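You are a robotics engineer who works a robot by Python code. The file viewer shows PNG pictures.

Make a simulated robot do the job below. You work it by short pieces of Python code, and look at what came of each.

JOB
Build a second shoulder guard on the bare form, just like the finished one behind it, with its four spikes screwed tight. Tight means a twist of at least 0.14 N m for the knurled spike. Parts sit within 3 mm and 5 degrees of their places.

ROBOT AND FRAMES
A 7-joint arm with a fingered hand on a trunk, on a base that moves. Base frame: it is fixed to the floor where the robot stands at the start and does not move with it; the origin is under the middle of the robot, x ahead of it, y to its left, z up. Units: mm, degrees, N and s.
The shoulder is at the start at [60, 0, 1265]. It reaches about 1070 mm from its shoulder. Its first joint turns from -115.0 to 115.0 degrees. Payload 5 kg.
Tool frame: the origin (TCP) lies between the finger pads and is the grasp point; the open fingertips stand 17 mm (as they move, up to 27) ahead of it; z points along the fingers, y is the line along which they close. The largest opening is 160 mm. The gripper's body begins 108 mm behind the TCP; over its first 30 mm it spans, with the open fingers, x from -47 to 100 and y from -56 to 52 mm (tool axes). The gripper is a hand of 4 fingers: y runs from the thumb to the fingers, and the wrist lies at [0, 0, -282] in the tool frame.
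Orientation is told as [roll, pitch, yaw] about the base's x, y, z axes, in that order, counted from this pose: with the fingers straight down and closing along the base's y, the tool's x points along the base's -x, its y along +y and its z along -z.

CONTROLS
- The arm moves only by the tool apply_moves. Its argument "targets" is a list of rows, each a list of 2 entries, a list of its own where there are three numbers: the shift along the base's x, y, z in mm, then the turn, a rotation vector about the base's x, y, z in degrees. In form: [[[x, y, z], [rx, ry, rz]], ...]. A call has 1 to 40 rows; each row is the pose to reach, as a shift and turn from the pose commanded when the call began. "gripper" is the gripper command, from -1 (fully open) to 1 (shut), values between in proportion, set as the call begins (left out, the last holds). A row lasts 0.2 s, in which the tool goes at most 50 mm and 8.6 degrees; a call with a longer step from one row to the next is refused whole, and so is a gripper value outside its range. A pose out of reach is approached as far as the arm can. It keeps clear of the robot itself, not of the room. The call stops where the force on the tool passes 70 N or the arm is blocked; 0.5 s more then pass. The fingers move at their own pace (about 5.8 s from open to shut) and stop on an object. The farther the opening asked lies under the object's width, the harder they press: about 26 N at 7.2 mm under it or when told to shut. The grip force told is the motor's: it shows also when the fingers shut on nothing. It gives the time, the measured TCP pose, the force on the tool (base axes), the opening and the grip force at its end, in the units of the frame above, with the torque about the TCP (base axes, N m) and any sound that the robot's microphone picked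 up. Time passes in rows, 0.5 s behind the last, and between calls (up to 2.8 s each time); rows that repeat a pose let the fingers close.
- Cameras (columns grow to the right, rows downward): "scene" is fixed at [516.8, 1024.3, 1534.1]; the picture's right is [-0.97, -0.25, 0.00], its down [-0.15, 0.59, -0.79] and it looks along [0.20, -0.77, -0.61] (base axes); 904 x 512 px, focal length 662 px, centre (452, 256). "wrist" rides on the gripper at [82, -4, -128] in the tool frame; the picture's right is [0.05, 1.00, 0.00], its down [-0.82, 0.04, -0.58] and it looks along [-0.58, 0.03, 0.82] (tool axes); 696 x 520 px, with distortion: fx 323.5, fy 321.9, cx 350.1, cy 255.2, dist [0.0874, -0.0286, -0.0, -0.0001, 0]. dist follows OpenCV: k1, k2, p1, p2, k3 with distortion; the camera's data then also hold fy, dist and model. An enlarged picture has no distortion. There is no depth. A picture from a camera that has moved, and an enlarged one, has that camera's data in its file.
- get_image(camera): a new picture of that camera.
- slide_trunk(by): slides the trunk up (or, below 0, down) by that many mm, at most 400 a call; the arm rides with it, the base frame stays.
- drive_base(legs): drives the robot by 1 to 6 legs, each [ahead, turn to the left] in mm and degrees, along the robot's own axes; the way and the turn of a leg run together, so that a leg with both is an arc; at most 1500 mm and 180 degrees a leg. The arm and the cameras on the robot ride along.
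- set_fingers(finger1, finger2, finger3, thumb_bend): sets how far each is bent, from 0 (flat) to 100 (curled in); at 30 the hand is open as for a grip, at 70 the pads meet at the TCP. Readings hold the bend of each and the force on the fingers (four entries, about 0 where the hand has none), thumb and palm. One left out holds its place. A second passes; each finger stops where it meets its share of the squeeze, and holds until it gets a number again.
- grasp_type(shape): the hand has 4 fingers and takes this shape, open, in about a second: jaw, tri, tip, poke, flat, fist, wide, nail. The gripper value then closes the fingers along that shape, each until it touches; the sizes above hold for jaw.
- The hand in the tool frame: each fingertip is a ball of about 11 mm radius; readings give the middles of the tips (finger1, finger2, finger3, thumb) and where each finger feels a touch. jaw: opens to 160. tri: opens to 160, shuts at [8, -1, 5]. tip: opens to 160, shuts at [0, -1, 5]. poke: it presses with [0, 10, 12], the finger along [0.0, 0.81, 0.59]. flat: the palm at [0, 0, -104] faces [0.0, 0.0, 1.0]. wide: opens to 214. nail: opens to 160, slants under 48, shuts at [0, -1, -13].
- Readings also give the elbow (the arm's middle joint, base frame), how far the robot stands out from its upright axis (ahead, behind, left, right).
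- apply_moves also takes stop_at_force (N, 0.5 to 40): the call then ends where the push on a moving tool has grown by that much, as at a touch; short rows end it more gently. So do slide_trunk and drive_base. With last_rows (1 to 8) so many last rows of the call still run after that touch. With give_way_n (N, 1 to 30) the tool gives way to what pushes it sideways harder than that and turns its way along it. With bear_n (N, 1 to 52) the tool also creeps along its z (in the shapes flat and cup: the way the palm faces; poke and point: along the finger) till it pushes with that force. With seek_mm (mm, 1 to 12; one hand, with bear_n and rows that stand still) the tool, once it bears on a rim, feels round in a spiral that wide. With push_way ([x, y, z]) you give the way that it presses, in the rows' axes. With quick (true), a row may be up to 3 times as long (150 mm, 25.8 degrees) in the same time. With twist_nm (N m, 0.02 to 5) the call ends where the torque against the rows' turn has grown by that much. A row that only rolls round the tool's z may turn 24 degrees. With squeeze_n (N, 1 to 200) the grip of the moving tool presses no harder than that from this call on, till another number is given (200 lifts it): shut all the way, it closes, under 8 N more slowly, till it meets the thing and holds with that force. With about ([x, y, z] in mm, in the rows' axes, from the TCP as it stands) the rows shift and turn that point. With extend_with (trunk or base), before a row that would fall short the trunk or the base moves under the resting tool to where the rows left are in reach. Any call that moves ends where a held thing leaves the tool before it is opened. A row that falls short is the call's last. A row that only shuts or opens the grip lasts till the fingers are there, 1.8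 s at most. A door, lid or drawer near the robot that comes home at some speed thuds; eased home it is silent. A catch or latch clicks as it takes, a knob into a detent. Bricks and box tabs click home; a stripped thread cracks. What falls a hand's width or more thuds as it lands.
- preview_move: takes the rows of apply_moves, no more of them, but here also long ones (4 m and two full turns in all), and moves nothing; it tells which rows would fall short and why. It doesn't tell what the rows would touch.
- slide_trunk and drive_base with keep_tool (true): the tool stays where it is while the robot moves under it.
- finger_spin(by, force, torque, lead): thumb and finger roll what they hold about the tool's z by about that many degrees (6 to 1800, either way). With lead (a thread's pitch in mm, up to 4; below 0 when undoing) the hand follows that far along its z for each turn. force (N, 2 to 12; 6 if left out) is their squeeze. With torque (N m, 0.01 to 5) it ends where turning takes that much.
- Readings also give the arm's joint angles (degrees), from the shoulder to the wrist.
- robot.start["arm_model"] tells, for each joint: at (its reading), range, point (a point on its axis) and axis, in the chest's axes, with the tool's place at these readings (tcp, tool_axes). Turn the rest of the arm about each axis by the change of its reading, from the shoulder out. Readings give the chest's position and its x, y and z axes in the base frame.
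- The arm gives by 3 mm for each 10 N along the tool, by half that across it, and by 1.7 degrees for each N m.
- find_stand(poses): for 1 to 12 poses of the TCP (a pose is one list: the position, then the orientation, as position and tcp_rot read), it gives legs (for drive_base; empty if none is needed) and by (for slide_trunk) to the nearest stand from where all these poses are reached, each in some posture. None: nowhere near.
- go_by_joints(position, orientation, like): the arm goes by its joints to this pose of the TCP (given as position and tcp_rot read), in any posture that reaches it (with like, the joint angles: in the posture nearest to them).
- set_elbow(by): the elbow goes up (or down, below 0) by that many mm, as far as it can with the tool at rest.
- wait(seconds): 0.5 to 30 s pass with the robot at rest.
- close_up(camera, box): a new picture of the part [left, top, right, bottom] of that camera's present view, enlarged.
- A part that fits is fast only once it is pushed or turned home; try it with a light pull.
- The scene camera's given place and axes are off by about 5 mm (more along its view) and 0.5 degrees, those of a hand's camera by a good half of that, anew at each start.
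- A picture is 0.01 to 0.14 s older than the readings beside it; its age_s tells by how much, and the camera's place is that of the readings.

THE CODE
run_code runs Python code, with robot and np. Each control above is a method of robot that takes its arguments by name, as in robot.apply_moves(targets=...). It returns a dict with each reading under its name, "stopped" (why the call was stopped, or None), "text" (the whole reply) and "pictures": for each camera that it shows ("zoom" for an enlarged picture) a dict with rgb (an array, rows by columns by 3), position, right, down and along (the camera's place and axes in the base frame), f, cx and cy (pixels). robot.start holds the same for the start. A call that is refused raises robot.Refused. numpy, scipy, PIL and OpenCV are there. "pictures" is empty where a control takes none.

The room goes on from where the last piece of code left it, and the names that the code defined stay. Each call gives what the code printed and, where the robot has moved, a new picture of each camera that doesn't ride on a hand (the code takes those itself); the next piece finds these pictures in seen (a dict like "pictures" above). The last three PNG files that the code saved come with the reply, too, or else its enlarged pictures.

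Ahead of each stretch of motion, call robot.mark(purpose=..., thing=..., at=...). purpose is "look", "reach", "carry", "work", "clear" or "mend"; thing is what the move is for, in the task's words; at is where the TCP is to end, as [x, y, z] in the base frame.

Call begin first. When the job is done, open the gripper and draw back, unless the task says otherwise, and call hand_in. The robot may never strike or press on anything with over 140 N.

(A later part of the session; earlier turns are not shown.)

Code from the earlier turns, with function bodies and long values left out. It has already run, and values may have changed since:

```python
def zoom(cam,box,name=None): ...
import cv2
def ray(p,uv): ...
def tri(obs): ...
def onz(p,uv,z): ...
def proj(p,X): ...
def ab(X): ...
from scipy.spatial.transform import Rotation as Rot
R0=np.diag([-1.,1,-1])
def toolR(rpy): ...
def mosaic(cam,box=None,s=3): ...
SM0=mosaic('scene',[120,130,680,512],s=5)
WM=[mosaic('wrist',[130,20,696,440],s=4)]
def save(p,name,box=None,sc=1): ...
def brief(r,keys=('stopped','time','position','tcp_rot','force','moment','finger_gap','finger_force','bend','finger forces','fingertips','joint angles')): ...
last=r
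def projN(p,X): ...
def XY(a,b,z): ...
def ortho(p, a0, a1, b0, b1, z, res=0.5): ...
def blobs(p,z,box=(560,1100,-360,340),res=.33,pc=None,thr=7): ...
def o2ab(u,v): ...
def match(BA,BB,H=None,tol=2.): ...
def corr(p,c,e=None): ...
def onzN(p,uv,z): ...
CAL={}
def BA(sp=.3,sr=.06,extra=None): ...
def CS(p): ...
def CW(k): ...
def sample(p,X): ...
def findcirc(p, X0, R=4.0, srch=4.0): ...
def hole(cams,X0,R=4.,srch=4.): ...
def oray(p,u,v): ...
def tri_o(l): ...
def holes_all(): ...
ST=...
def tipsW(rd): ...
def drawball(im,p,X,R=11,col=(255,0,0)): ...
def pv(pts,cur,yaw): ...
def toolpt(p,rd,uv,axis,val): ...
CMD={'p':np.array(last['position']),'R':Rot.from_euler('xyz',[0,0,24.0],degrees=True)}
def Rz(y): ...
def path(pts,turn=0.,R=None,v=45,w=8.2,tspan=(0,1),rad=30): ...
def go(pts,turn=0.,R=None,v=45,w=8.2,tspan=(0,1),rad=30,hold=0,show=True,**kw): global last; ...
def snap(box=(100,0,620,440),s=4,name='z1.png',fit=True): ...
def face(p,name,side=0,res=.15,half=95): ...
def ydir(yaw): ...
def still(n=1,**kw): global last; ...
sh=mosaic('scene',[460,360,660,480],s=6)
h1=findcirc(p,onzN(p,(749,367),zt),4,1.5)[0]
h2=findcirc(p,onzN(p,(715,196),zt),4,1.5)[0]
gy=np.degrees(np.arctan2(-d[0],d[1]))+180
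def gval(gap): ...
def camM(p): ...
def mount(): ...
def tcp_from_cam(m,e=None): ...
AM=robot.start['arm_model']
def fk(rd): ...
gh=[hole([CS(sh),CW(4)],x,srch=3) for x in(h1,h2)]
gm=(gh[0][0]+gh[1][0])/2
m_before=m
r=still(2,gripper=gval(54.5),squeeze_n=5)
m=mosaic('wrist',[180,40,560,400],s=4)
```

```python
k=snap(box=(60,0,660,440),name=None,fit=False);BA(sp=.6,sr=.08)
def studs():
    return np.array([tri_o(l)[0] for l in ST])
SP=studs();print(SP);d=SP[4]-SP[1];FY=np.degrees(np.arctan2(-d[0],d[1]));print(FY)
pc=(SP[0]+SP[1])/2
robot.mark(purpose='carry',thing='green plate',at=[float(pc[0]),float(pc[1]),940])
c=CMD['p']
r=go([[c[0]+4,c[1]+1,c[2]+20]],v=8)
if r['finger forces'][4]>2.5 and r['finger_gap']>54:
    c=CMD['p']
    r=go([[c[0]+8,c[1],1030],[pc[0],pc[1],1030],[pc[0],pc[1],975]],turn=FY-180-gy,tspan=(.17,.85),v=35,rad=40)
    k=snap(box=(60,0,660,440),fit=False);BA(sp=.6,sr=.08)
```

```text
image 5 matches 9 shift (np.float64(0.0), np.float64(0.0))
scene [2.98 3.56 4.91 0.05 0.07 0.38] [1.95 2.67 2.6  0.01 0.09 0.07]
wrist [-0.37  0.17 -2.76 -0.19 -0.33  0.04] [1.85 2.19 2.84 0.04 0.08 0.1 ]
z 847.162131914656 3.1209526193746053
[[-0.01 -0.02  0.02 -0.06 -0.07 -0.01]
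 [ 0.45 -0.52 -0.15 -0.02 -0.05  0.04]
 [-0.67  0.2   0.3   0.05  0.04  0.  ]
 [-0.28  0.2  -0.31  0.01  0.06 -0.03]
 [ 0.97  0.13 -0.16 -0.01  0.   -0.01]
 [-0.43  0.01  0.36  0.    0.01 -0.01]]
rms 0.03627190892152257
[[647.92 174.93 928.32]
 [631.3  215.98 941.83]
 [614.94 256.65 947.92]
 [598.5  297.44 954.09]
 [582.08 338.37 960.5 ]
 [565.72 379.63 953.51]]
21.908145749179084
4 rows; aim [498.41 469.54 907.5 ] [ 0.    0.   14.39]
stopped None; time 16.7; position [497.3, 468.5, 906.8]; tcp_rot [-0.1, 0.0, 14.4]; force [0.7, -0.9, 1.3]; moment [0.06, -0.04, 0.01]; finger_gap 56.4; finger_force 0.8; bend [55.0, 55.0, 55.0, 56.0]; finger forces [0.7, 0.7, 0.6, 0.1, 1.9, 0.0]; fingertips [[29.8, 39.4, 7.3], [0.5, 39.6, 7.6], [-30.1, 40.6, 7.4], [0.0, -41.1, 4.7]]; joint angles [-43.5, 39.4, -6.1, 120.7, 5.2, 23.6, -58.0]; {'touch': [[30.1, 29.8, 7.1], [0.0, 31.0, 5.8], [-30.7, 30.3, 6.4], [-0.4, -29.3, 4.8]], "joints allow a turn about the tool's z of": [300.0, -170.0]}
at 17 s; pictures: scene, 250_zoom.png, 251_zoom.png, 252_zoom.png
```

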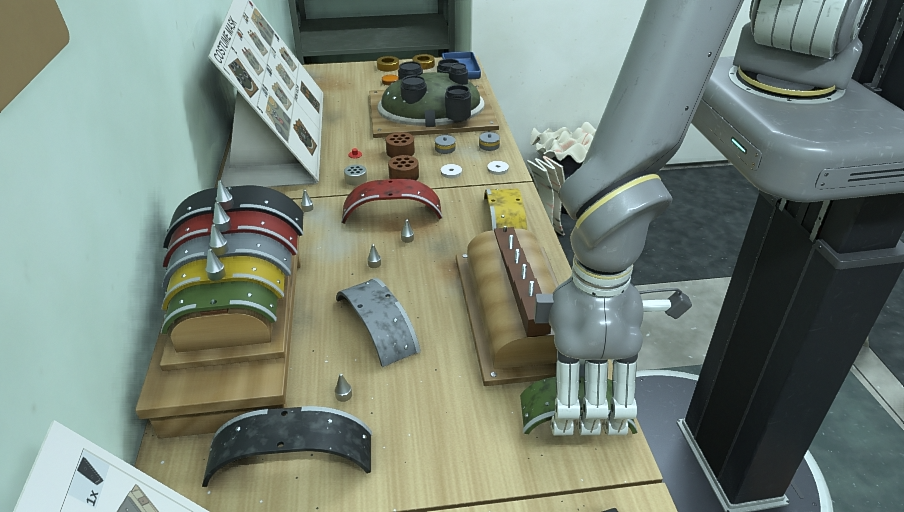

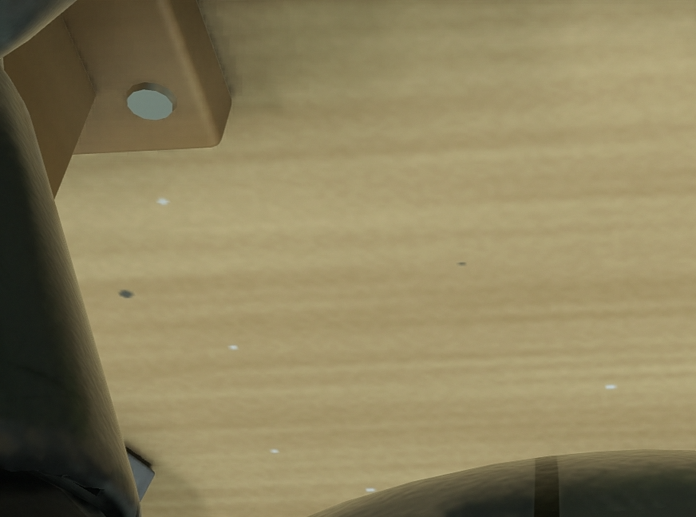

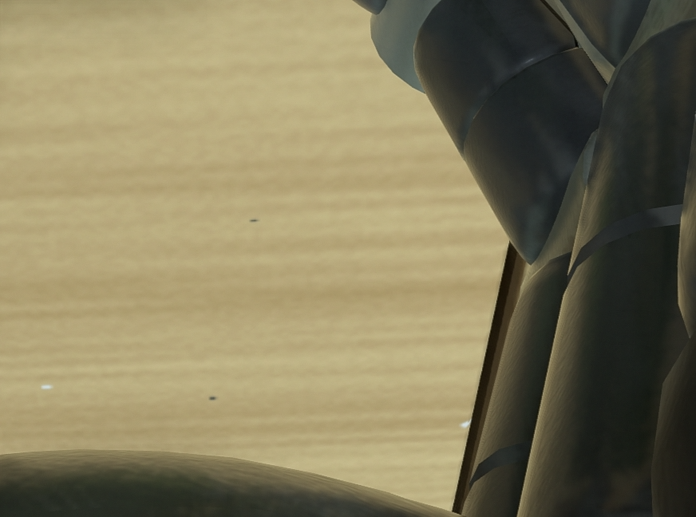

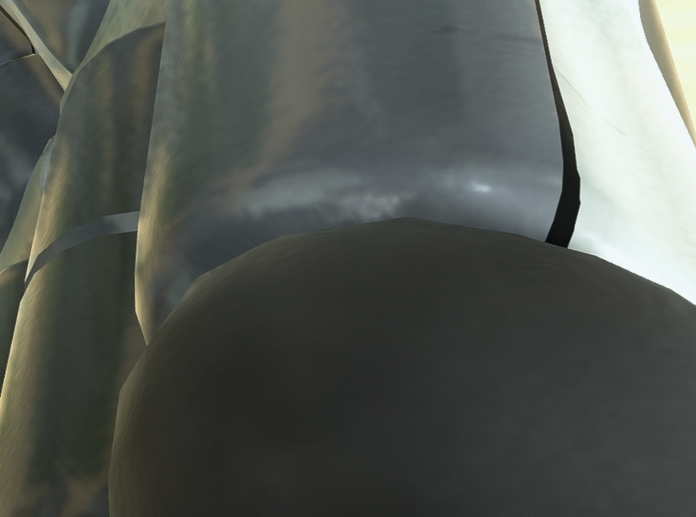

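```python
m2=mosaic('wrist',[180,40,560,400],s=4);save(m2,'z1.png',sc=.7)
def intool(m):
    t,Q=mount();q=dict(m);q.update(position=t,right=Q[:,0],down=Q[:,1],along=Q[:,2]);return corr(q,CAL['cw'])
def held(m,z=2.5,x0=0,srch=5):
    p=intool(m);h=[findcirc(p,[x0,s*22,z],4,srch)[0] for s in(-1,1)]
    k=44.05/np.linalg.norm(h[1]-h[0]);return np.array([p['position']+(x-p['position'])*k for x in h])
print(held(m_before),held(m),held(m2),sep='\n')
```

```text
[[ -1.01 -22.29   3.56]
 [ -0.76  21.76   3.56]]
[[ -1.11 -22.14   3.56]
 [ -0.81  21.91   3.56]]
[[ -0.76 -22.84   3.57]
 [ -0.76  21.21   3.57]]
at 17 s; pictures: z1.png
```

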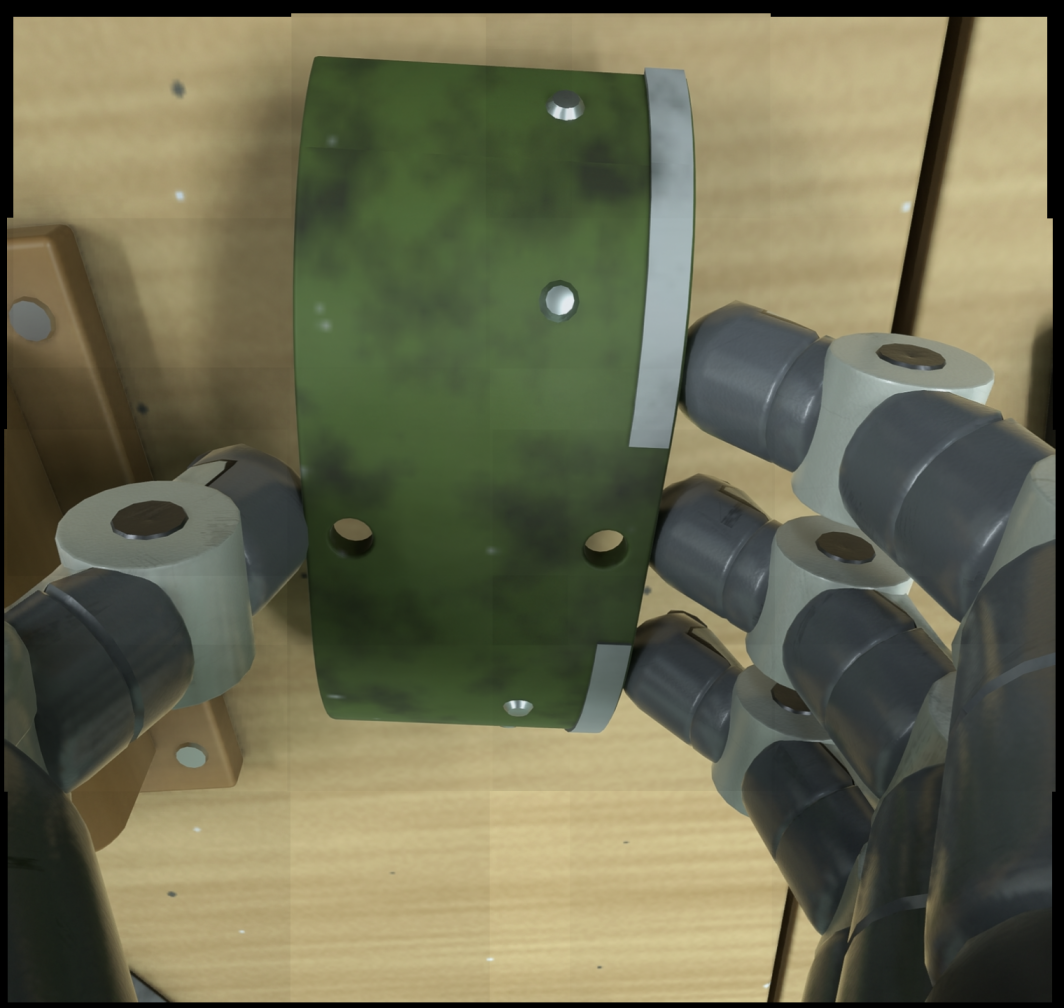

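```python
c=CMD['p']
r=go([[c[0]+20,c[1]+6,1030],[pc[0],pc[1],1030],[pc[0],pc[1],975]],turn=FY-180-gy,tspan=(.17,.85),v=35,rad=40,gripper=gval(51),squeeze_n=4)
k=snap(box=(60,0,660,440),fit=False);BA(sp=.6,sr=.08)
print(held(WM[k]))
```

```text
27 rows; aim [639.61 195.46 975.  ] [   0.      0.   -158.09]
stopped None; time 22.6; position [640.2, 195.4, 974.5]; tcp_rot [-0.1, -0.1, -157.9]; force [-0.8, 0.4, -0.7]; moment [0.01, 0.02, 0.0]; finger_gap 56.4; finger_force 4.0; bend [56.0, 56.0, 56.0, 56.0]; finger forces [1.5, 1.5, 1.4, 0.0, 4.4, 0.0]; fingertips [[29.8, 39.0, 5.3], [-0.2, 38.6, 6.6], [-30.3, 39.6, 5.5], [-0.2, -41.0, 3.9]]; joint angles [-37.9, 33.0, -46.8, 135.0, 41.1, 36.2, 32.6]; {'touch': [[29.9, 29.6, 6.5], [-0.2, 30.6, 6.1], [-30.3, 30.6, 6.5], [-0.1, -30.4, 4.0]], "joints allow a turn about the tool's z of": [190.0, -300.0]}
image 6 matches 8 shift (np.float64(-1.0), np.float64(-1.0))
scene [2.83 4.15 4.18 0.05 0.04 0.36] [1.2  2.42 2.15 0.01 0.07 0.06]
wrist [ 0.4   0.63 -2.43 -0.19 -0.3   0.01] [0.39 1.77 2.49 0.04 0.06 0.08]
z 847.1127548720514 3.051876981472624
[[-0.06  0.04 -0.03 -0.07 -0.07 -0.01]
 [ 0.61 -0.51 -0.19 -0.03 -0.06  0.04]
 [-0.69  0.21  0.27  0.05  0.04  0.  ]
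 [-0.3   0.2  -0.33  0.01  0.06 -0.02]
 [ 0.94  0.1  -0.18 -0.01  0.   -0.01]
 [-0.46 -0.01  0.34 -0.    0.01 -0.01]
 [-0.01 -0.04  0.19 -0.02 -0.02 -0.02]]
rms 0.035579469737699224
[[ -1.08 -21.88   3.11]
 [ -1.13  22.17   3.11]]
at 23 s; pictures: scene, z1.png
```

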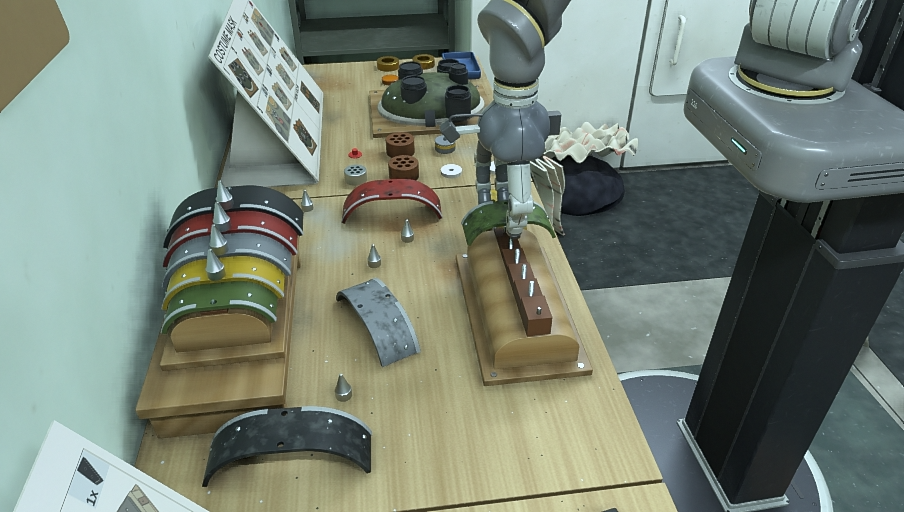

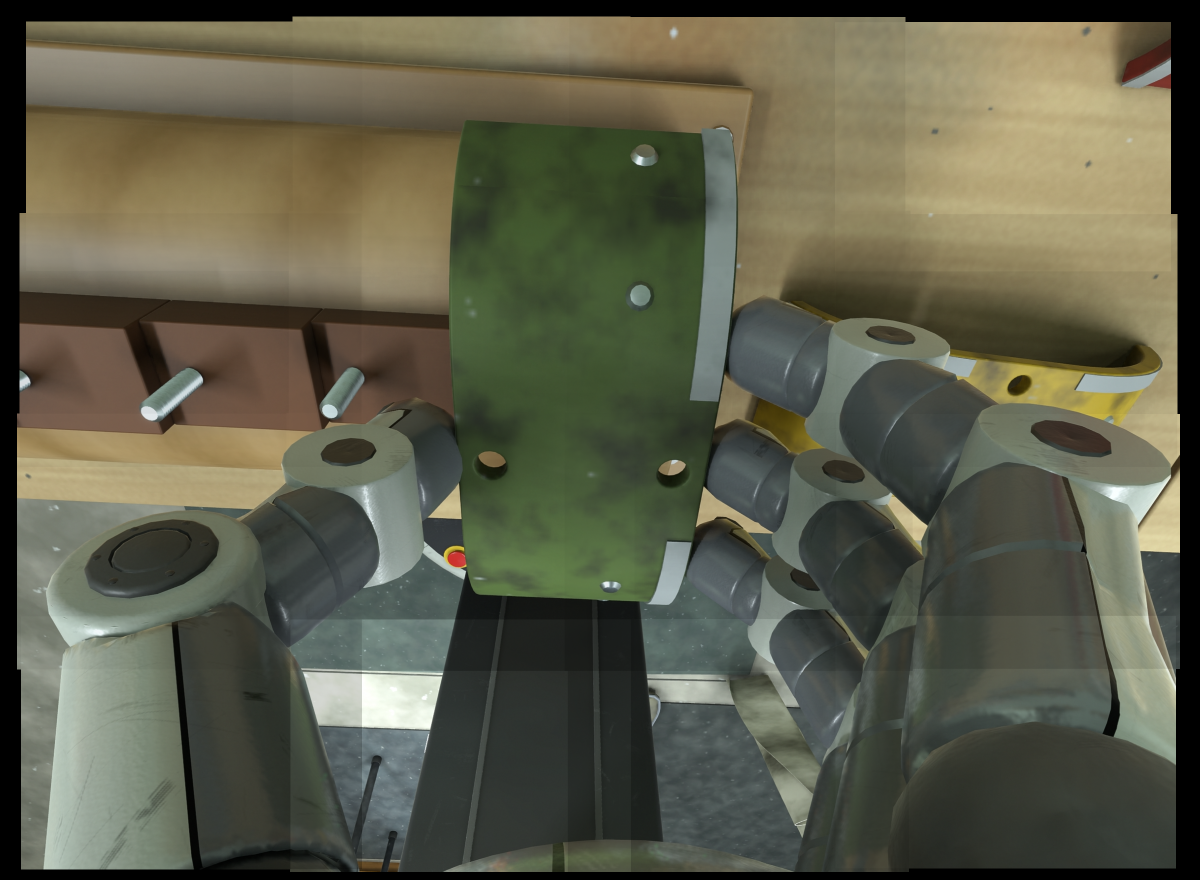

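```python
def studs():
    X=np.array([tri_o(l)[0] for l in ST]);i=np.arange(6)
    for j in (1,2,3,4): X[j]=hole([CS(SM0),CW(1)],X[j],R=2.3,srch=.5)[0]*.5+X[j]*.5
    w=np.array([.5,1,1,1,1,.5]);Y=X.copy()
    for c_ in(0,1): Y[:,c_]=np.polyval(np.polyfit(i,X[:,c_],1,w=w),i)
    return Y
SP=studs();print(SP);d=SP[4]-SP[1];FY=np.degrees(np.arctan2(-d[0],d[1]));print(FY)
eB=ydir(FY);eA=np.cross(eB,[0,0,1])
def fab(v): v=np.array(v);return np.array([v@eA,v@eB,v[2]])
p=CW(k)
for j in(2,3): print('stud seen',j,fab(findcirc(p,SP[j],2.3,1.5)[0]-SP[j]))
def held_world(k,**kw):
    H=held(WM[k],**kw);pos,rpy=tcp_from_cam(WM[k],CAL['E'][k]);print('tcp',pos,rpy,'off',pos-CMD['p']);return H,pos+H@toolR(rpy).T
H,HW=held_world(k);print(fab(HW[0]-SP[1]),fab(HW[1]-SP[0]))
sh=mosaic('scene',[440,180,590,280],s=6);p=CS(sh);im=p['rgb'].copy()
for X in list(SP)+list(HW): cv2.circle(im,tuple(int(round(v)) for v in projN(p,X)),2,(255,0,0),-1)
for X in tipsW(last): drawball(im,p,X,13)
save(im,'z1.png')
```

```text
[[648.21 175.8  928.27]
 [631.77 216.65 941.59]
 [615.33 257.5  947.63]
 [598.89 298.35 953.84]
 [582.45 339.2  960.1 ]
 [566.   380.05 953.46]]
21.924066401686467
stud seen 2 [-0.05  0.4   0.  ]
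stud seen 3 [-0.02  0.49  0.  ]
tcp [641.12 195.4  973.48] [  -0.08   -0.19 -157.77] off [ 1.51 -0.06 -1.52]
[-0.46 -1.33 28.82] [-0.28 -1.35 42.08]
at 23 s; pictures: z1.png
```

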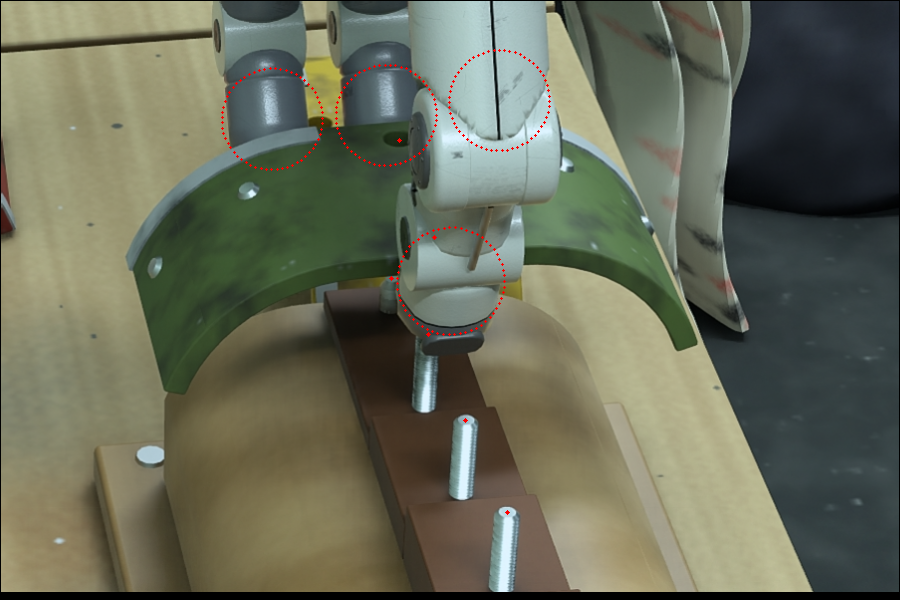

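```python
def runposes(poses,show=True,**kw):
    global last
    rows=[[[float(x) for x in (p-CMD['p'])],[float(x) for x in (R*CMD['R'].inv()).as_rotvec(degrees=True)]] for p,R in poses]
    r=robot.apply_moves(targets=rows,**kw);last=r
    if r['stopped']: CMD['p']=np.array(r['position']);CMD['R']=Rot.from_euler('xyz',r['tcp_rot'],degrees=True)
    else: CMD['p'],CMD['R']=np.array(poses[-1][0]),poses[-1][1]
    if show: print(len(rows),'rows; aim',poses[-1][0]);brief(r)
    return r
def about(pt,shift,Q): return (pt+shift+Q.apply(CMD['p']-pt),Q*CMD['R'])
sft=eA*.38+eB*1.6;pt=HW[0]-[0,0,2.8]
poses=[about(pt,sft*min(1,dz/12)-np.array([0,0,dz]),Rot.from_rotvec(eA*np.radians(ph))) for dz,ph in[(5,0),(10,0),(15,0),(19,0),(21.5,0),(23,0),(24.5,0),(26,.5),(27.5,1.5),(29,3),(30,4.2),(31,5.4),(32,6.5),(32.7,6.5),(33.4,6.5)]]
r=runposes(poses,stop_at_force=2.5)
k=snap(box=(60,0,660,440),fit=False);print(held(WM[k]))
sh=mosaic('scene',[440,180,590,280],s=6);save(sh,'z2.png')
```

```text
15 rows; aim [639.63 196.43 939.15]
stopped stopped in row 12: the force on the tool changed by as much as was asked; the commanded pose now lies on the row's line, as far along as the tool got; time 25.5; position [640.2, 196.3, 943.0]; tcp_rot [-3.8, 0.0, -158.2]; force [0.9, 0.0, -0.8]; moment [0.01, 0.0, 0.0]; finger_gap 56.3; finger_force 4.0; bend [56.0, 56.0, 56.0, 56.0]; finger forces [1.4, 1.4, 1.4, 0.0, 4.2, 0.0]; fingertips [[29.8, 39.0, 5.3], [-0.2, 38.6, 6.6], [-30.3, 39.6, 5.5], [-0.2, -41.0, 3.9]]; joint angles [-28.0, 35.7, -38.5, 134.4, 50.0, 34.5, 23.4]; {'touch': [[29.4, 30.0, 5.9], [1.0, 29.9, 6.5], [-30.4, 29.9, 5.7], [-0.2, -30.4, 3.8]], "joints allow a turn about the tool's z of": [180.0, -300.0], 'stopped in row 12': "the force on the tool changed by as much as was asked;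 the commanded pose now lies on the row's line, as far along as the tool got"}
image 7 matches 5 shift (np.float64(-1.0), np.float64(0.0))
[[ -0.58 -21.96   2.95]
 [ -0.78  22.09   2.95]]
at 25 s; pictures: scene, z1.png, z2.png
```

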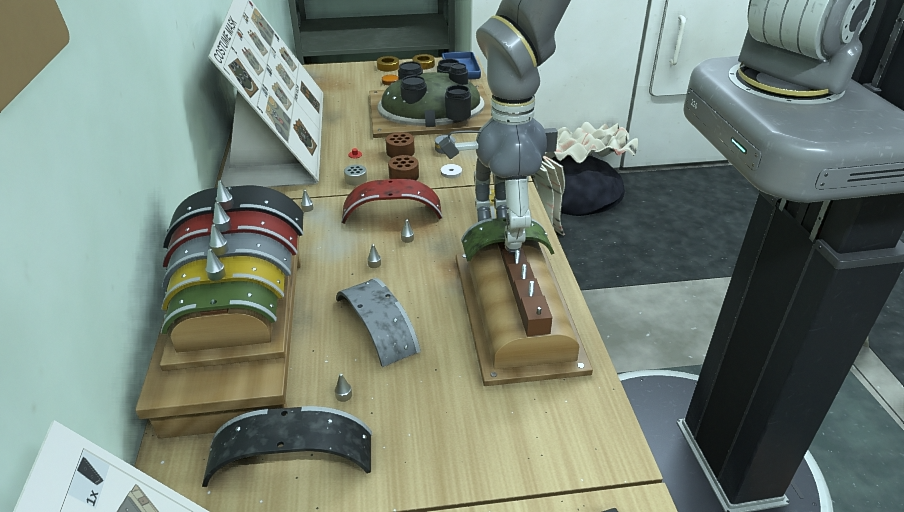

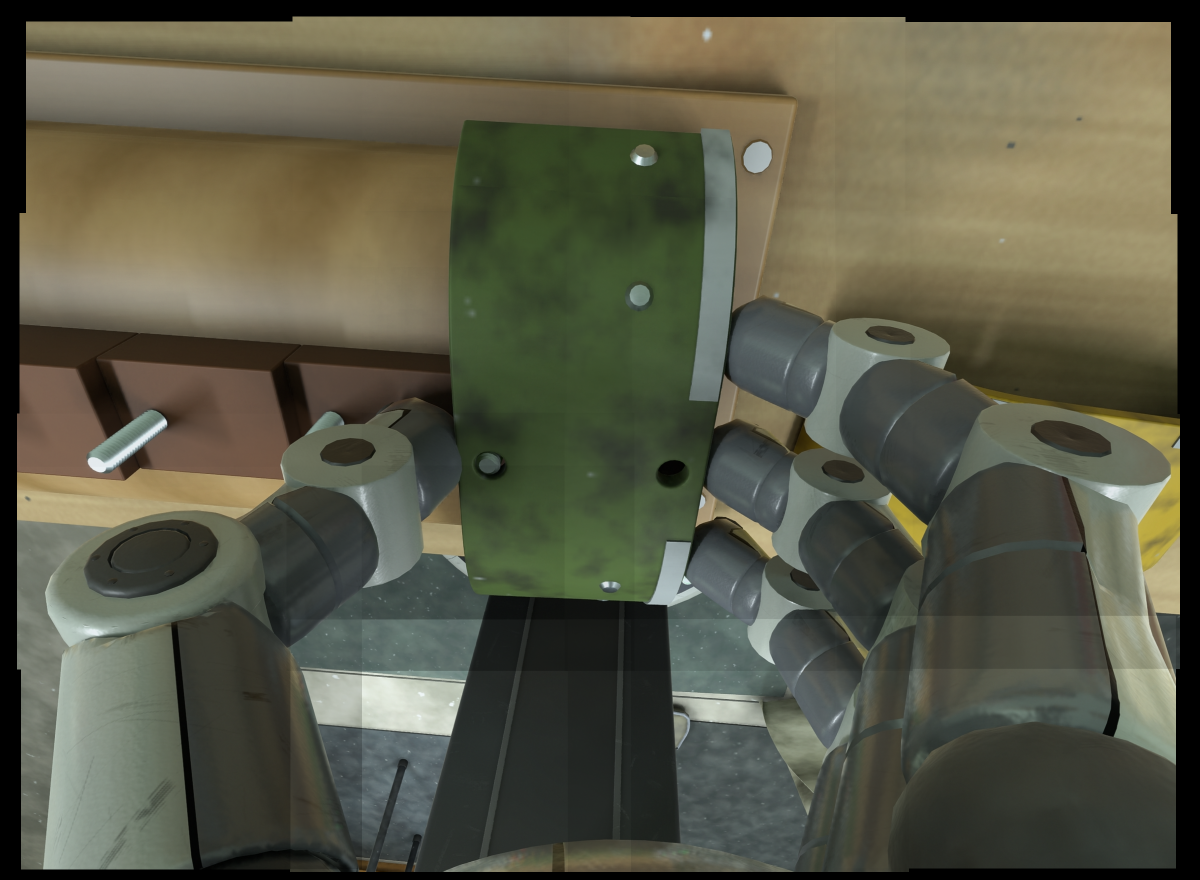

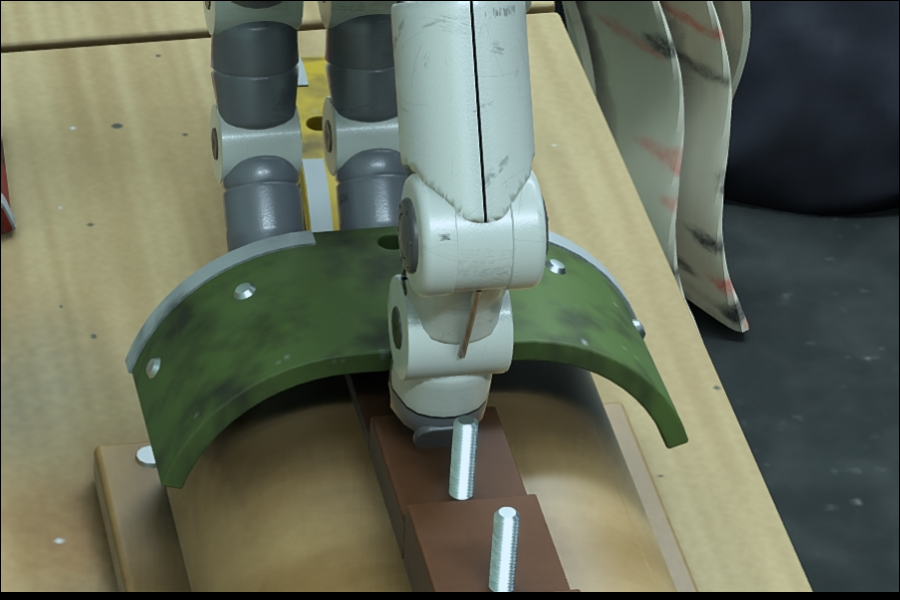

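```python
BA(sp=.6,sr=.08);SP=studs()
H,HW=held_world(k);print(fab(HW[0]-SP[1]),fab(HW[1]-SP[0]))
p=CW(k)
for j in(1,3): print('stud seen',j,fab(findcirc(p,SP[j],2.3,1.5)[0]-SP[j]))
p=CS(sh);print(projN(p,HW[1]))
```

```text
scene [2.57 4.16 3.96 0.05 0.03 0.35] [1.18 2.38 2.08 0.01 0.07 0.06]
wrist [ 0.44  0.95 -2.32 -0.19 -0.29  0.01] [0.33 1.72 2.42 0.04 0.06 0.08]
z 847.1435981050784 2.9761403309351273
[[-0.05  0.07 -0.04 -0.07 -0.07 -0.01]
 [ 0.65 -0.55 -0.2  -0.03 -0.06  0.04]
 [-0.69  0.22  0.24  0.05  0.04  0.  ]
 [-0.29  0.2  -0.37  0.01  0.06 -0.02]
 [ 0.92  0.11 -0.22 -0.01 -0.   -0.01]
 [-0.47 -0.01  0.3  -0.    0.01 -0.01]
 [ 0.46  0.21  0.22 -0.   -0.05 -0.01]
 [-0.48 -0.26  0.12 -0.03  0.02  0.01]]
rms 0.03497821507941249
tcp [641.77 196.25 943.42] [  -3.81    0.   -158.23] off [ 1.57 -0.05  0.42]
[ 0.51 -0.63  0.45] [ 0.13 -0.54 10.84]
stud seen 1 [-0.09 -0.23  0.  ]
stud seen 3 [-0.18  0.61  0.  ]
[392.22 242.8 ]
at 25 s; pictures: none, as the robot has not moved
```

```python
pt=CMD['p']+toolR(last['tcp_rot'])@(H[0]+[0,0,2.8]);sft=eB*.5-eA*.2
poses=[about(pt,sft*min(1,dz/2)-np.array([0,0,dz]),Rot.from_rotvec(eA*np.radians(ph))) for dz,ph in[(.7,.5),(1.5,1.2),(2.3,2),(3,2.7),(3.6,3.2),(3.6,3.2),(3.6,3.2)]]
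r=runposes(poses,stop_at_force=4)
m=mosaic('wrist',[200,130,500,320],s=5);save(m,'z1.png',sc=.7);print(held(m))
sh=mosaic('scene',[440,180,590,280],s=6);save(sh,'z2.png')
```

```text
7 rows; aim [639.9  196.51 938.15]
stopped stopped in row 6: the force on the tool changed by as much as was asked; the commanded pose now lies on the row's line, as far along as the tool got; time 27.2; position [639.8, 195.0, 940.6]; tcp_rot [-7.1, -0.1, -158.2]; force [0.6, 0.3, 0.5]; moment [-0.01, 0.01, -0.01]; finger_gap 56.5; finger_force 4.1; bend [55.0, 56.0, 56.0, 56.0]; finger forces [1.2, 2.0, 1.4, 0.0, 4.3, 0.0]; fingertips [[30.4, 39.8, 5.8], [-0.2, 38.6, 6.6], [-30.1, 40.0, 6.6], [0.7, -39.9, 3.8]]; joint angles [-23.4, 35.7, -36.0, 134.0, 51.6, 36.5, 18.4]; {'touch': [[29.9, 30.8, 5.7], [-0.1, 30.7, 7.6], [-29.7, 29.5, 6.1], [0.0, -30.2, 3.7]], "joints allow a turn about the tool's z of": [180.0, -300.0], 'stopped in row 6': "the force on the tool changed by as much as was asked; the commanded pose now lies on the row's line, as far along as the tool got"}
[[ -1.1  -21.45   2.5 ]
 [ -0.75  22.6    2.5 ]]
at 27 s; pictures: scene, z1.png, z2.png
```

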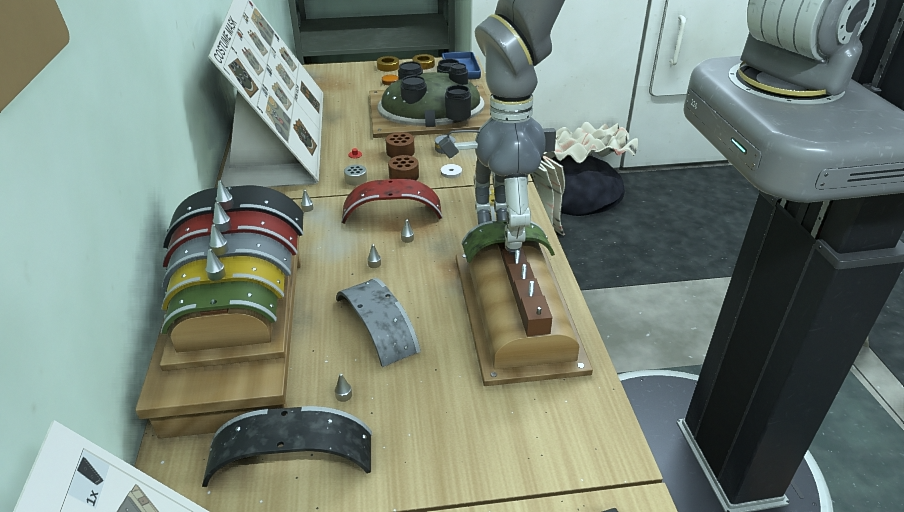

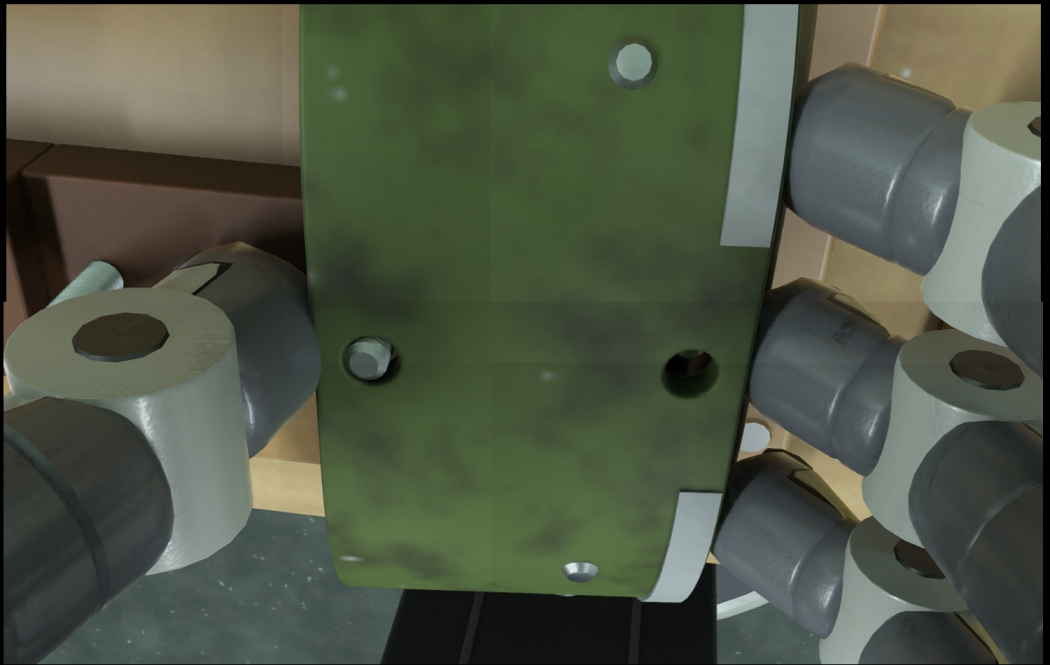

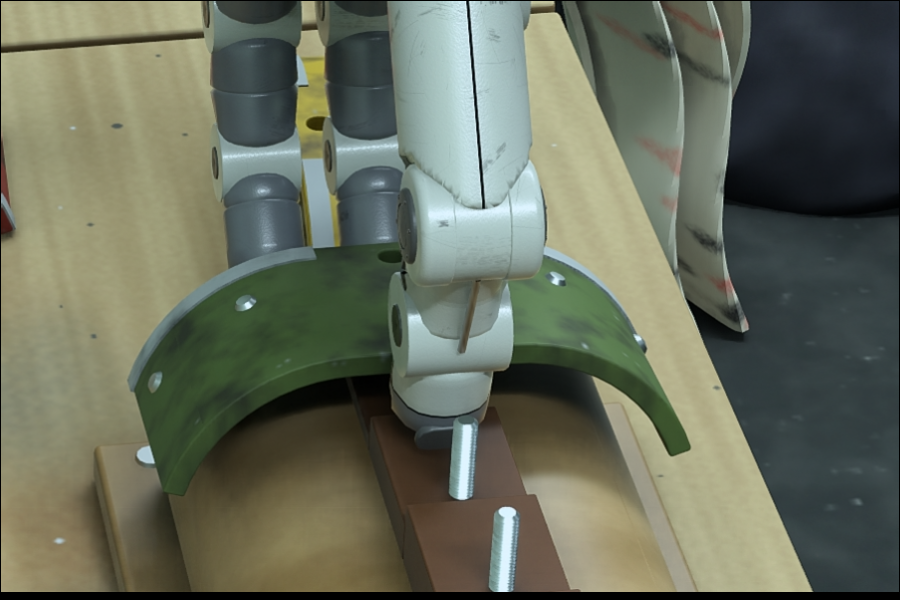

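```python
robot.mark(purpose='clear',thing='green plate',at=[float(x) for x in CMD['p']])
r=still(2,gripper=gval(65))
m=mosaic('wrist',[200,100,500,320],s=5);save(m,'z1.png',sc=.7)
sh=mosaic('scene',[440,180,590,280],s=6);save(sh,'z2.png')
```

```text
stopped None; time 28.3; position [639.7, 195.1, 940.6]; tcp_rot [-7.1, -0.1, -158.2]; force [-0.3, -0.1, 0.1]; moment [0.0, 0.04, -0.03]; finger_gap 65.5; finger_force 0.0; bend [54.0, 53.0, 54.0, 54.0]; finger forces [0.1, 0.0, 0.1, 0.0, 0.0, 0.1]; fingertips [[30.6, 43.3, 5.4], [0.0, 43.8, 7.5], [-29.8, 43.6, 6.8], [0.0, -44.9, 3.9]]; joint angles [-23.4, 35.7, -36.0, 134.0, 51.6, 36.5, 18.4]; {'mean force': [0.13, -0.07, 0.1], "joints allow a turn about the tool's z of": [180.0, -300.0]}
at 28 s; pictures: scene, z1.png, z2.png
```

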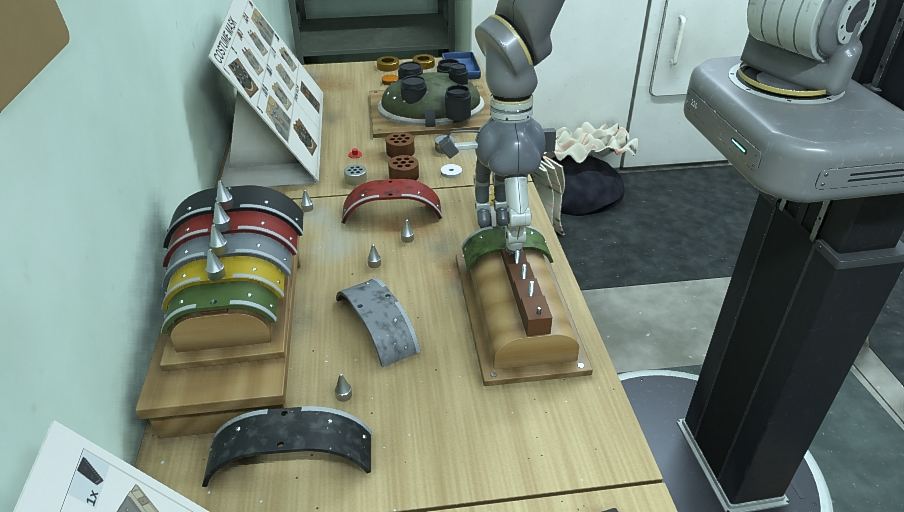

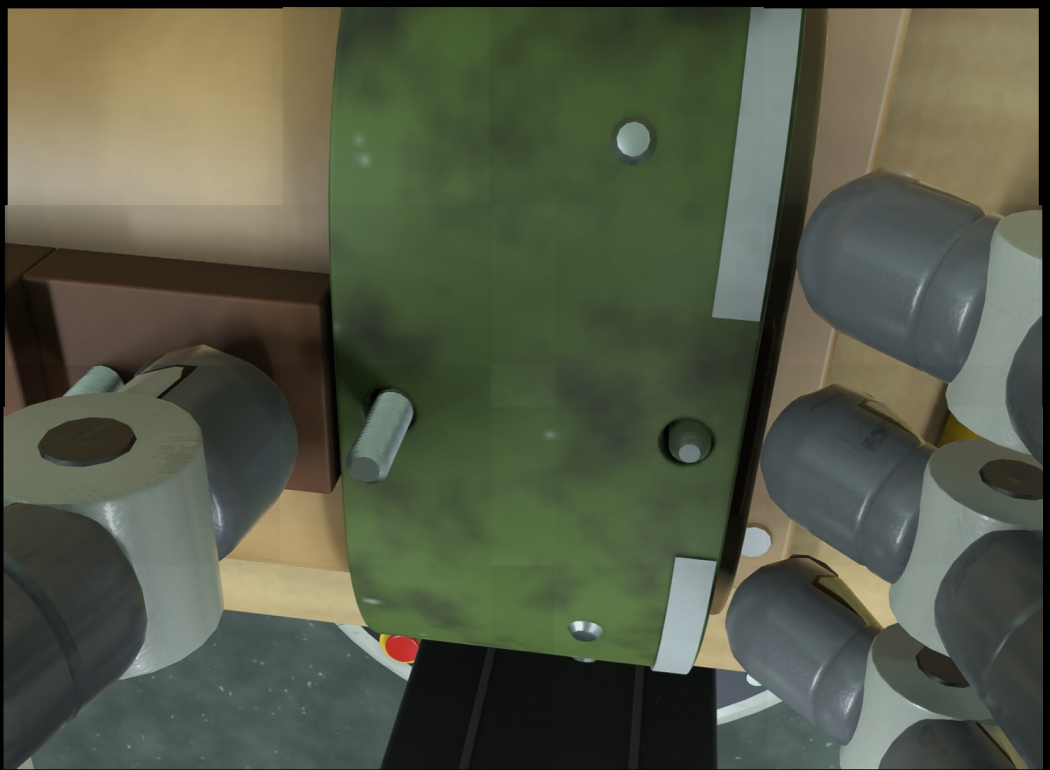

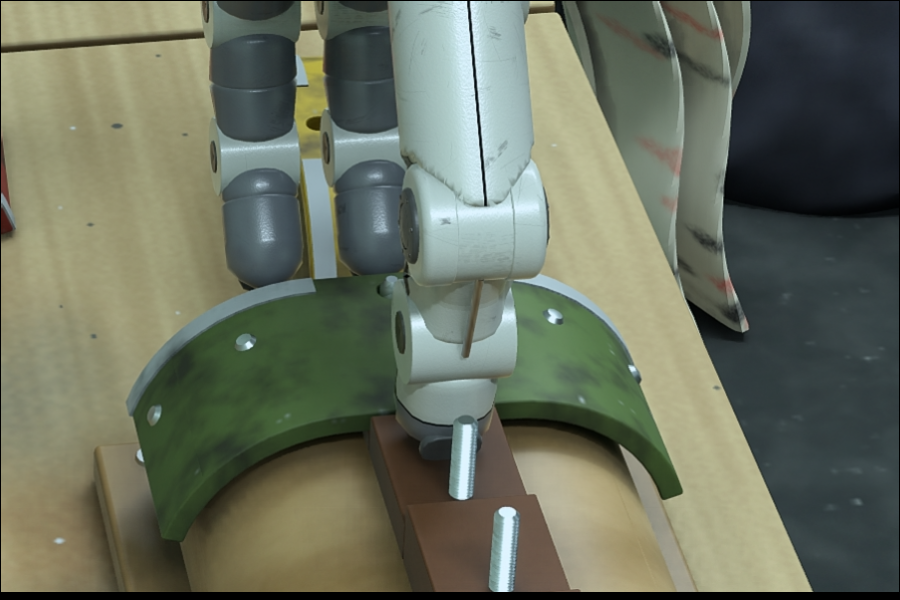

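```python
HL=holes_all()
def pinfo(n,flip):
    h1,h2=HL[n];d=h2-h1;return (h1+h2)/2,np.degrees(np.arctan2(-d[0],d[1]))+flip
ym,yy=pinfo('yellow',-180)
robot.mark(purpose='reach',thing='yellow plate',at=[float(ym[0]),float(ym[1]),float(ym[2]+3.3)])
c=CMD['p']
go([[c[0],c[1],995],[ym[0],ym[1],985],[ym[0],ym[1],930]],turn=yy-(FY-180),R=Rz(yy),tspan=(.12,.85),v=30,rad=25)
k=snap(box=(60,0,660,440),fit=False);BA(sp=.6,sr=.08)
HL=holes_all();ym,yy=pinfo('yellow',-180)
pos,rpy=tcp_from_cam(WM[k],CAL['E'][k]);print(pos-CMD['p'],rpy,pos-ym)
```

```text
green [732.02 288.02 884.23] [728.04 244.04 883.86] mid [575.39 522.15 884.04] len 44.17 yaw -162.96 h 36.9
gray [859.76  18.75 894.73] [900.36  35.73 894.69] mid [804.53 357.75 894.71] len 44.01 yaw -45.11 h 47.6
black [993.25 225.04 905.38] [995.02 269.   905.31] mid [827.1  604.34 905.35] len 43.99 yaw 19.89 h 58.2
yellow [ 659.75 -217.36  889.39] [ 615.82 -214.14  889.41] mid [672.03  41.22 889.4 ] len 44.05 yaw 108.01 h 42.3
red [ 839.   -246.08  900.06] [ 836.47 -290.1   900.1 ] mid [876.93  68.32 900.08] len 44.09 yaw -161.09 h 52.9
14 rows; aim [672.03  41.22 930.  ] [  0.     0.   -71.99]
stopped None; time 31.5; position [671.9, 41.1, 929.6]; tcp_rot [-0.2, 0.1, -72.1]; force [-0.5, -1.0, -0.2]; moment [0.02, -0.01, 0.0]; finger_gap 65.9; finger_force 0.1; bend [54.0, 53.0, 54.0, 54.0]; finger forces [0.1, 0.0, 0.0, 0.1, 0.1, 0.0]; fingertips [[30.6, 43.3, 5.4], [0.0, 43.8, 7.5], [-29.8, 43.6, 6.8], [0.0, -44.9, 3.9]]; joint angles [10.7, 33.4, -19.4, 132.2, 28.2, 22.2, -59.2]; {"joints allow a turn about the tool's z of": [290.0, -190.0]}
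image 8 matches 6 shift (np.float64(0.0), np.float64(-1.0))
scene [2.35 4.21 4.95 0.04 0.05 0.36] [1.05 2.38 2.02 0.01 0.06 0.05]
wrist [ 0.37  1.03 -1.96 -0.2  -0.31  0.01] [0.3  1.72 2.41 0.04 0.06 0.07]
z 847.2715627856464 2.9695470555788646
[[-0.11  0.47 -0.26 -0.06 -0.06 -0.01]
 [ 0.5  -0.52 -0.38 -0.02 -0.05  0.04]
 [-0.77  0.16  0.32  0.05  0.05 -0.  ]
 [-0.39  0.16 -0.24  0.01  0.06 -0.03]
 [ 0.93  0.13 -0.12 -0.01  0.01 -0.01]
 [-0.48  0.02  0.43 -0.    0.01 -0.01]
 [ 0.6   0.45  0.27  0.01 -0.06 -0.02]
 [-0.33 -0.05  0.19 -0.02  0.01 -0.  ]
 [ 0.08 -0.82 -0.15 -0.08  0.01  0.03]]
rms 0.03535248590711912
green [732.12 287.87 884.32] [728.13 243.94 883.95] mid [575.53 522.06 884.13] len 44.12 yaw -162.98 h 36.9
gray [859.61  18.91 894.82] [900.19  35.84 894.73] mid [804.33 357.81 894.78] len 43.97 yaw -45.15 h 47.5
black [992.99 224.89 905.45] [994.83 268.79 905.37] mid [826.97 604.08 905.41] len 43.94 yaw 19.80 h 58.1
yellow [ 659.79 -216.89  889.43] [ 615.9  -213.61  889.54] mid [671.89  41.71 889.49] len 44.01 yaw 107.92 h 42.2
red [ 838.79 -245.6   900.17] [ 836.28 -289.59  900.12] mid [876.56  68.7  900.15] len 44.06 yaw -161.07 h 52.9
[-0.06  0.78 -0.55] [ -0.19   0.06 -71.99] [ 0.08  0.29 39.96]
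at 32 s; pictures: scene, z1.png
```

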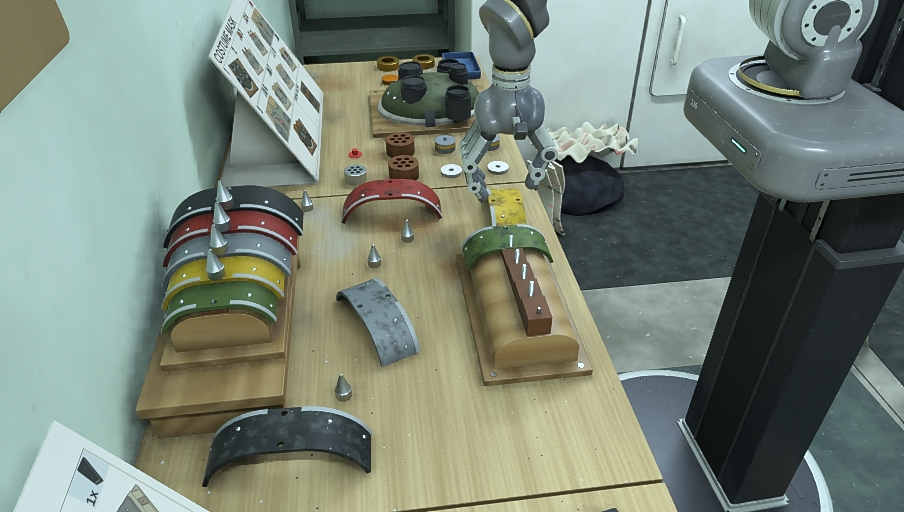

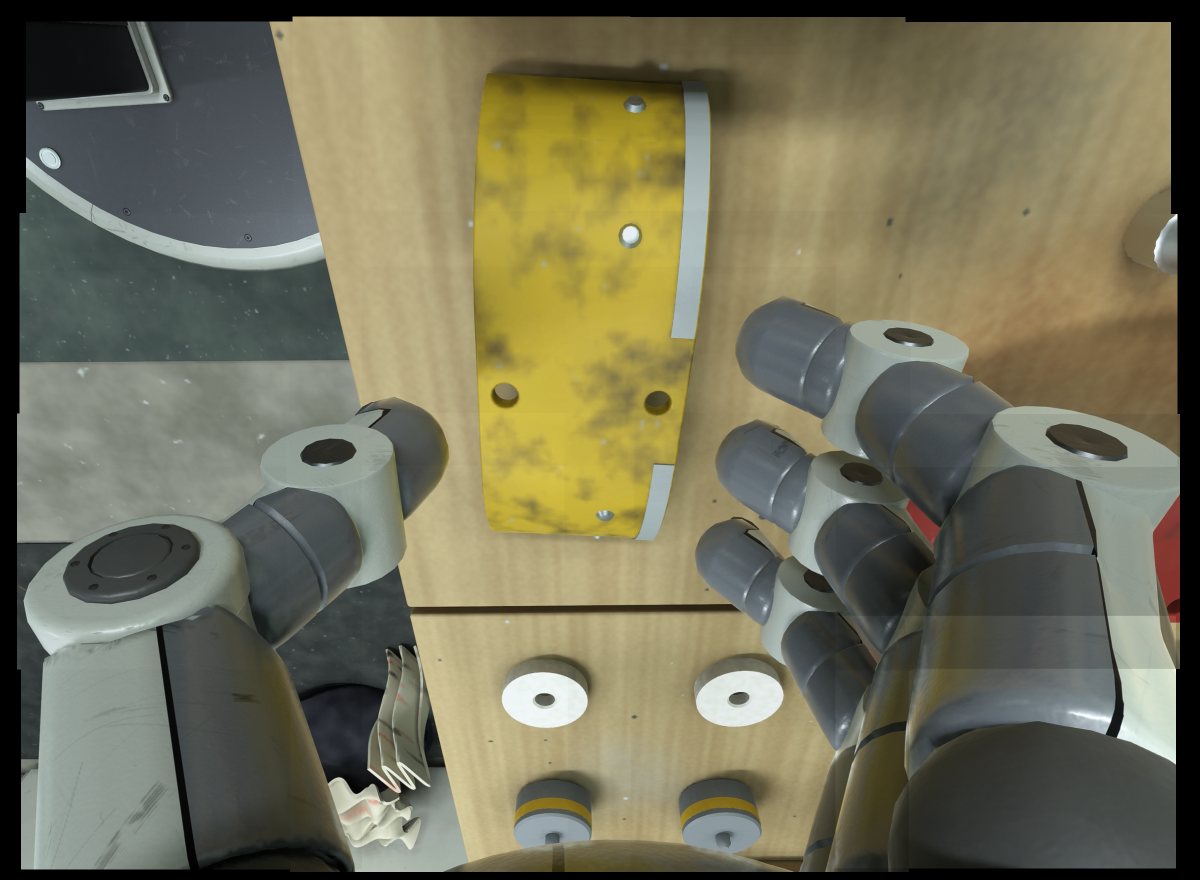

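```python
def grasp_plate(k,ctr,dx=0.):
    pos,rpy=tcp_from_cam(WM[k],CAL['E'][k]);off=pos-CMD['p']
    tg=ctr+np.array([0,0,2.8])-off+toolR(rpy)@np.array([dx,0,0])
    go([tg],v=18,gripper=gval(70))
    r=still(1,gripper=gval(52),squeeze_n=4)
    m=mosaic('wrist',[200,100,500,320],s=4);save(m,'z1.png',sc=.7);print(held(m,x0=-dx))
    return r
print(held(WM[k],z=40))
r=grasp_plate(k,ym)
```

```text
[[ -0.24 -22.02  40.19]
 [ -0.39  22.03  40.19]]
4 rows; aim [671.95  40.93 892.84] [  0.     0.   -71.99]
stopped None; time 32.7; position [672.5, 42.8, 893.0]; tcp_rot [-0.2, 0.1, -72.1]; force [0.3, -0.5, -0.2]; moment [0.0, -0.03, -0.02]; finger_gap 70.7; finger_force 0.1; bend [52.0, 52.0, 52.0, 52.0]; finger forces [0.1, 0.0, 0.0, 0.0, 0.1, 0.0]; fingertips [[31.0, 46.4, 6.0], [0.3, 46.1, 7.1], [-29.3, 46.2, 6.2], [0.0, -48.4, 4.1]]; joint angles [15.8, 38.5, -13.7, 131.0, 32.8, 16.5, -60.8]; {"joints allow a turn about the tool's z of": [280.0, -200.0]}
stopped None; time 33.8; position [670.7, 42.7, 893.6]; tcp_rot [-0.1, 0.1, -72.1]; force [0.7, -0.9, 0.0]; moment [0.0, 0.02, 0.01]; finger_gap 57.3; finger_force 3.8; bend [56.0, 56.0, 56.0, 56.0]; finger forces [1.2, 1.1, 1.1, 0.0, 3.2, 0.1]; fingertips [[30.4, 38.9, 5.9], [0.1, 39.3, 5.5], [-29.6, 39.3, 5.5], [-0.3, -41.3, 4.4]]; joint angles [16.0, 38.6, -13.5, 130.9, 32.9, 16.3, -60.9]; {'mean force': [-0.07, 0.16, -0.05], 'touch': [[29.4, 30.1, 5.6], [-0.3, 29.4, 5.2], [-29.8, 29.5, 6.0], [-0.2, -30.4, 4.6]], "joints allow a turn about the tool's z of": [280.0, -200.0]}
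[[ -0.94 -22.29   2.8 ]
 [ -1.19  21.76   2.8 ]]
at 34 s; pictures: scene, z1.png
```

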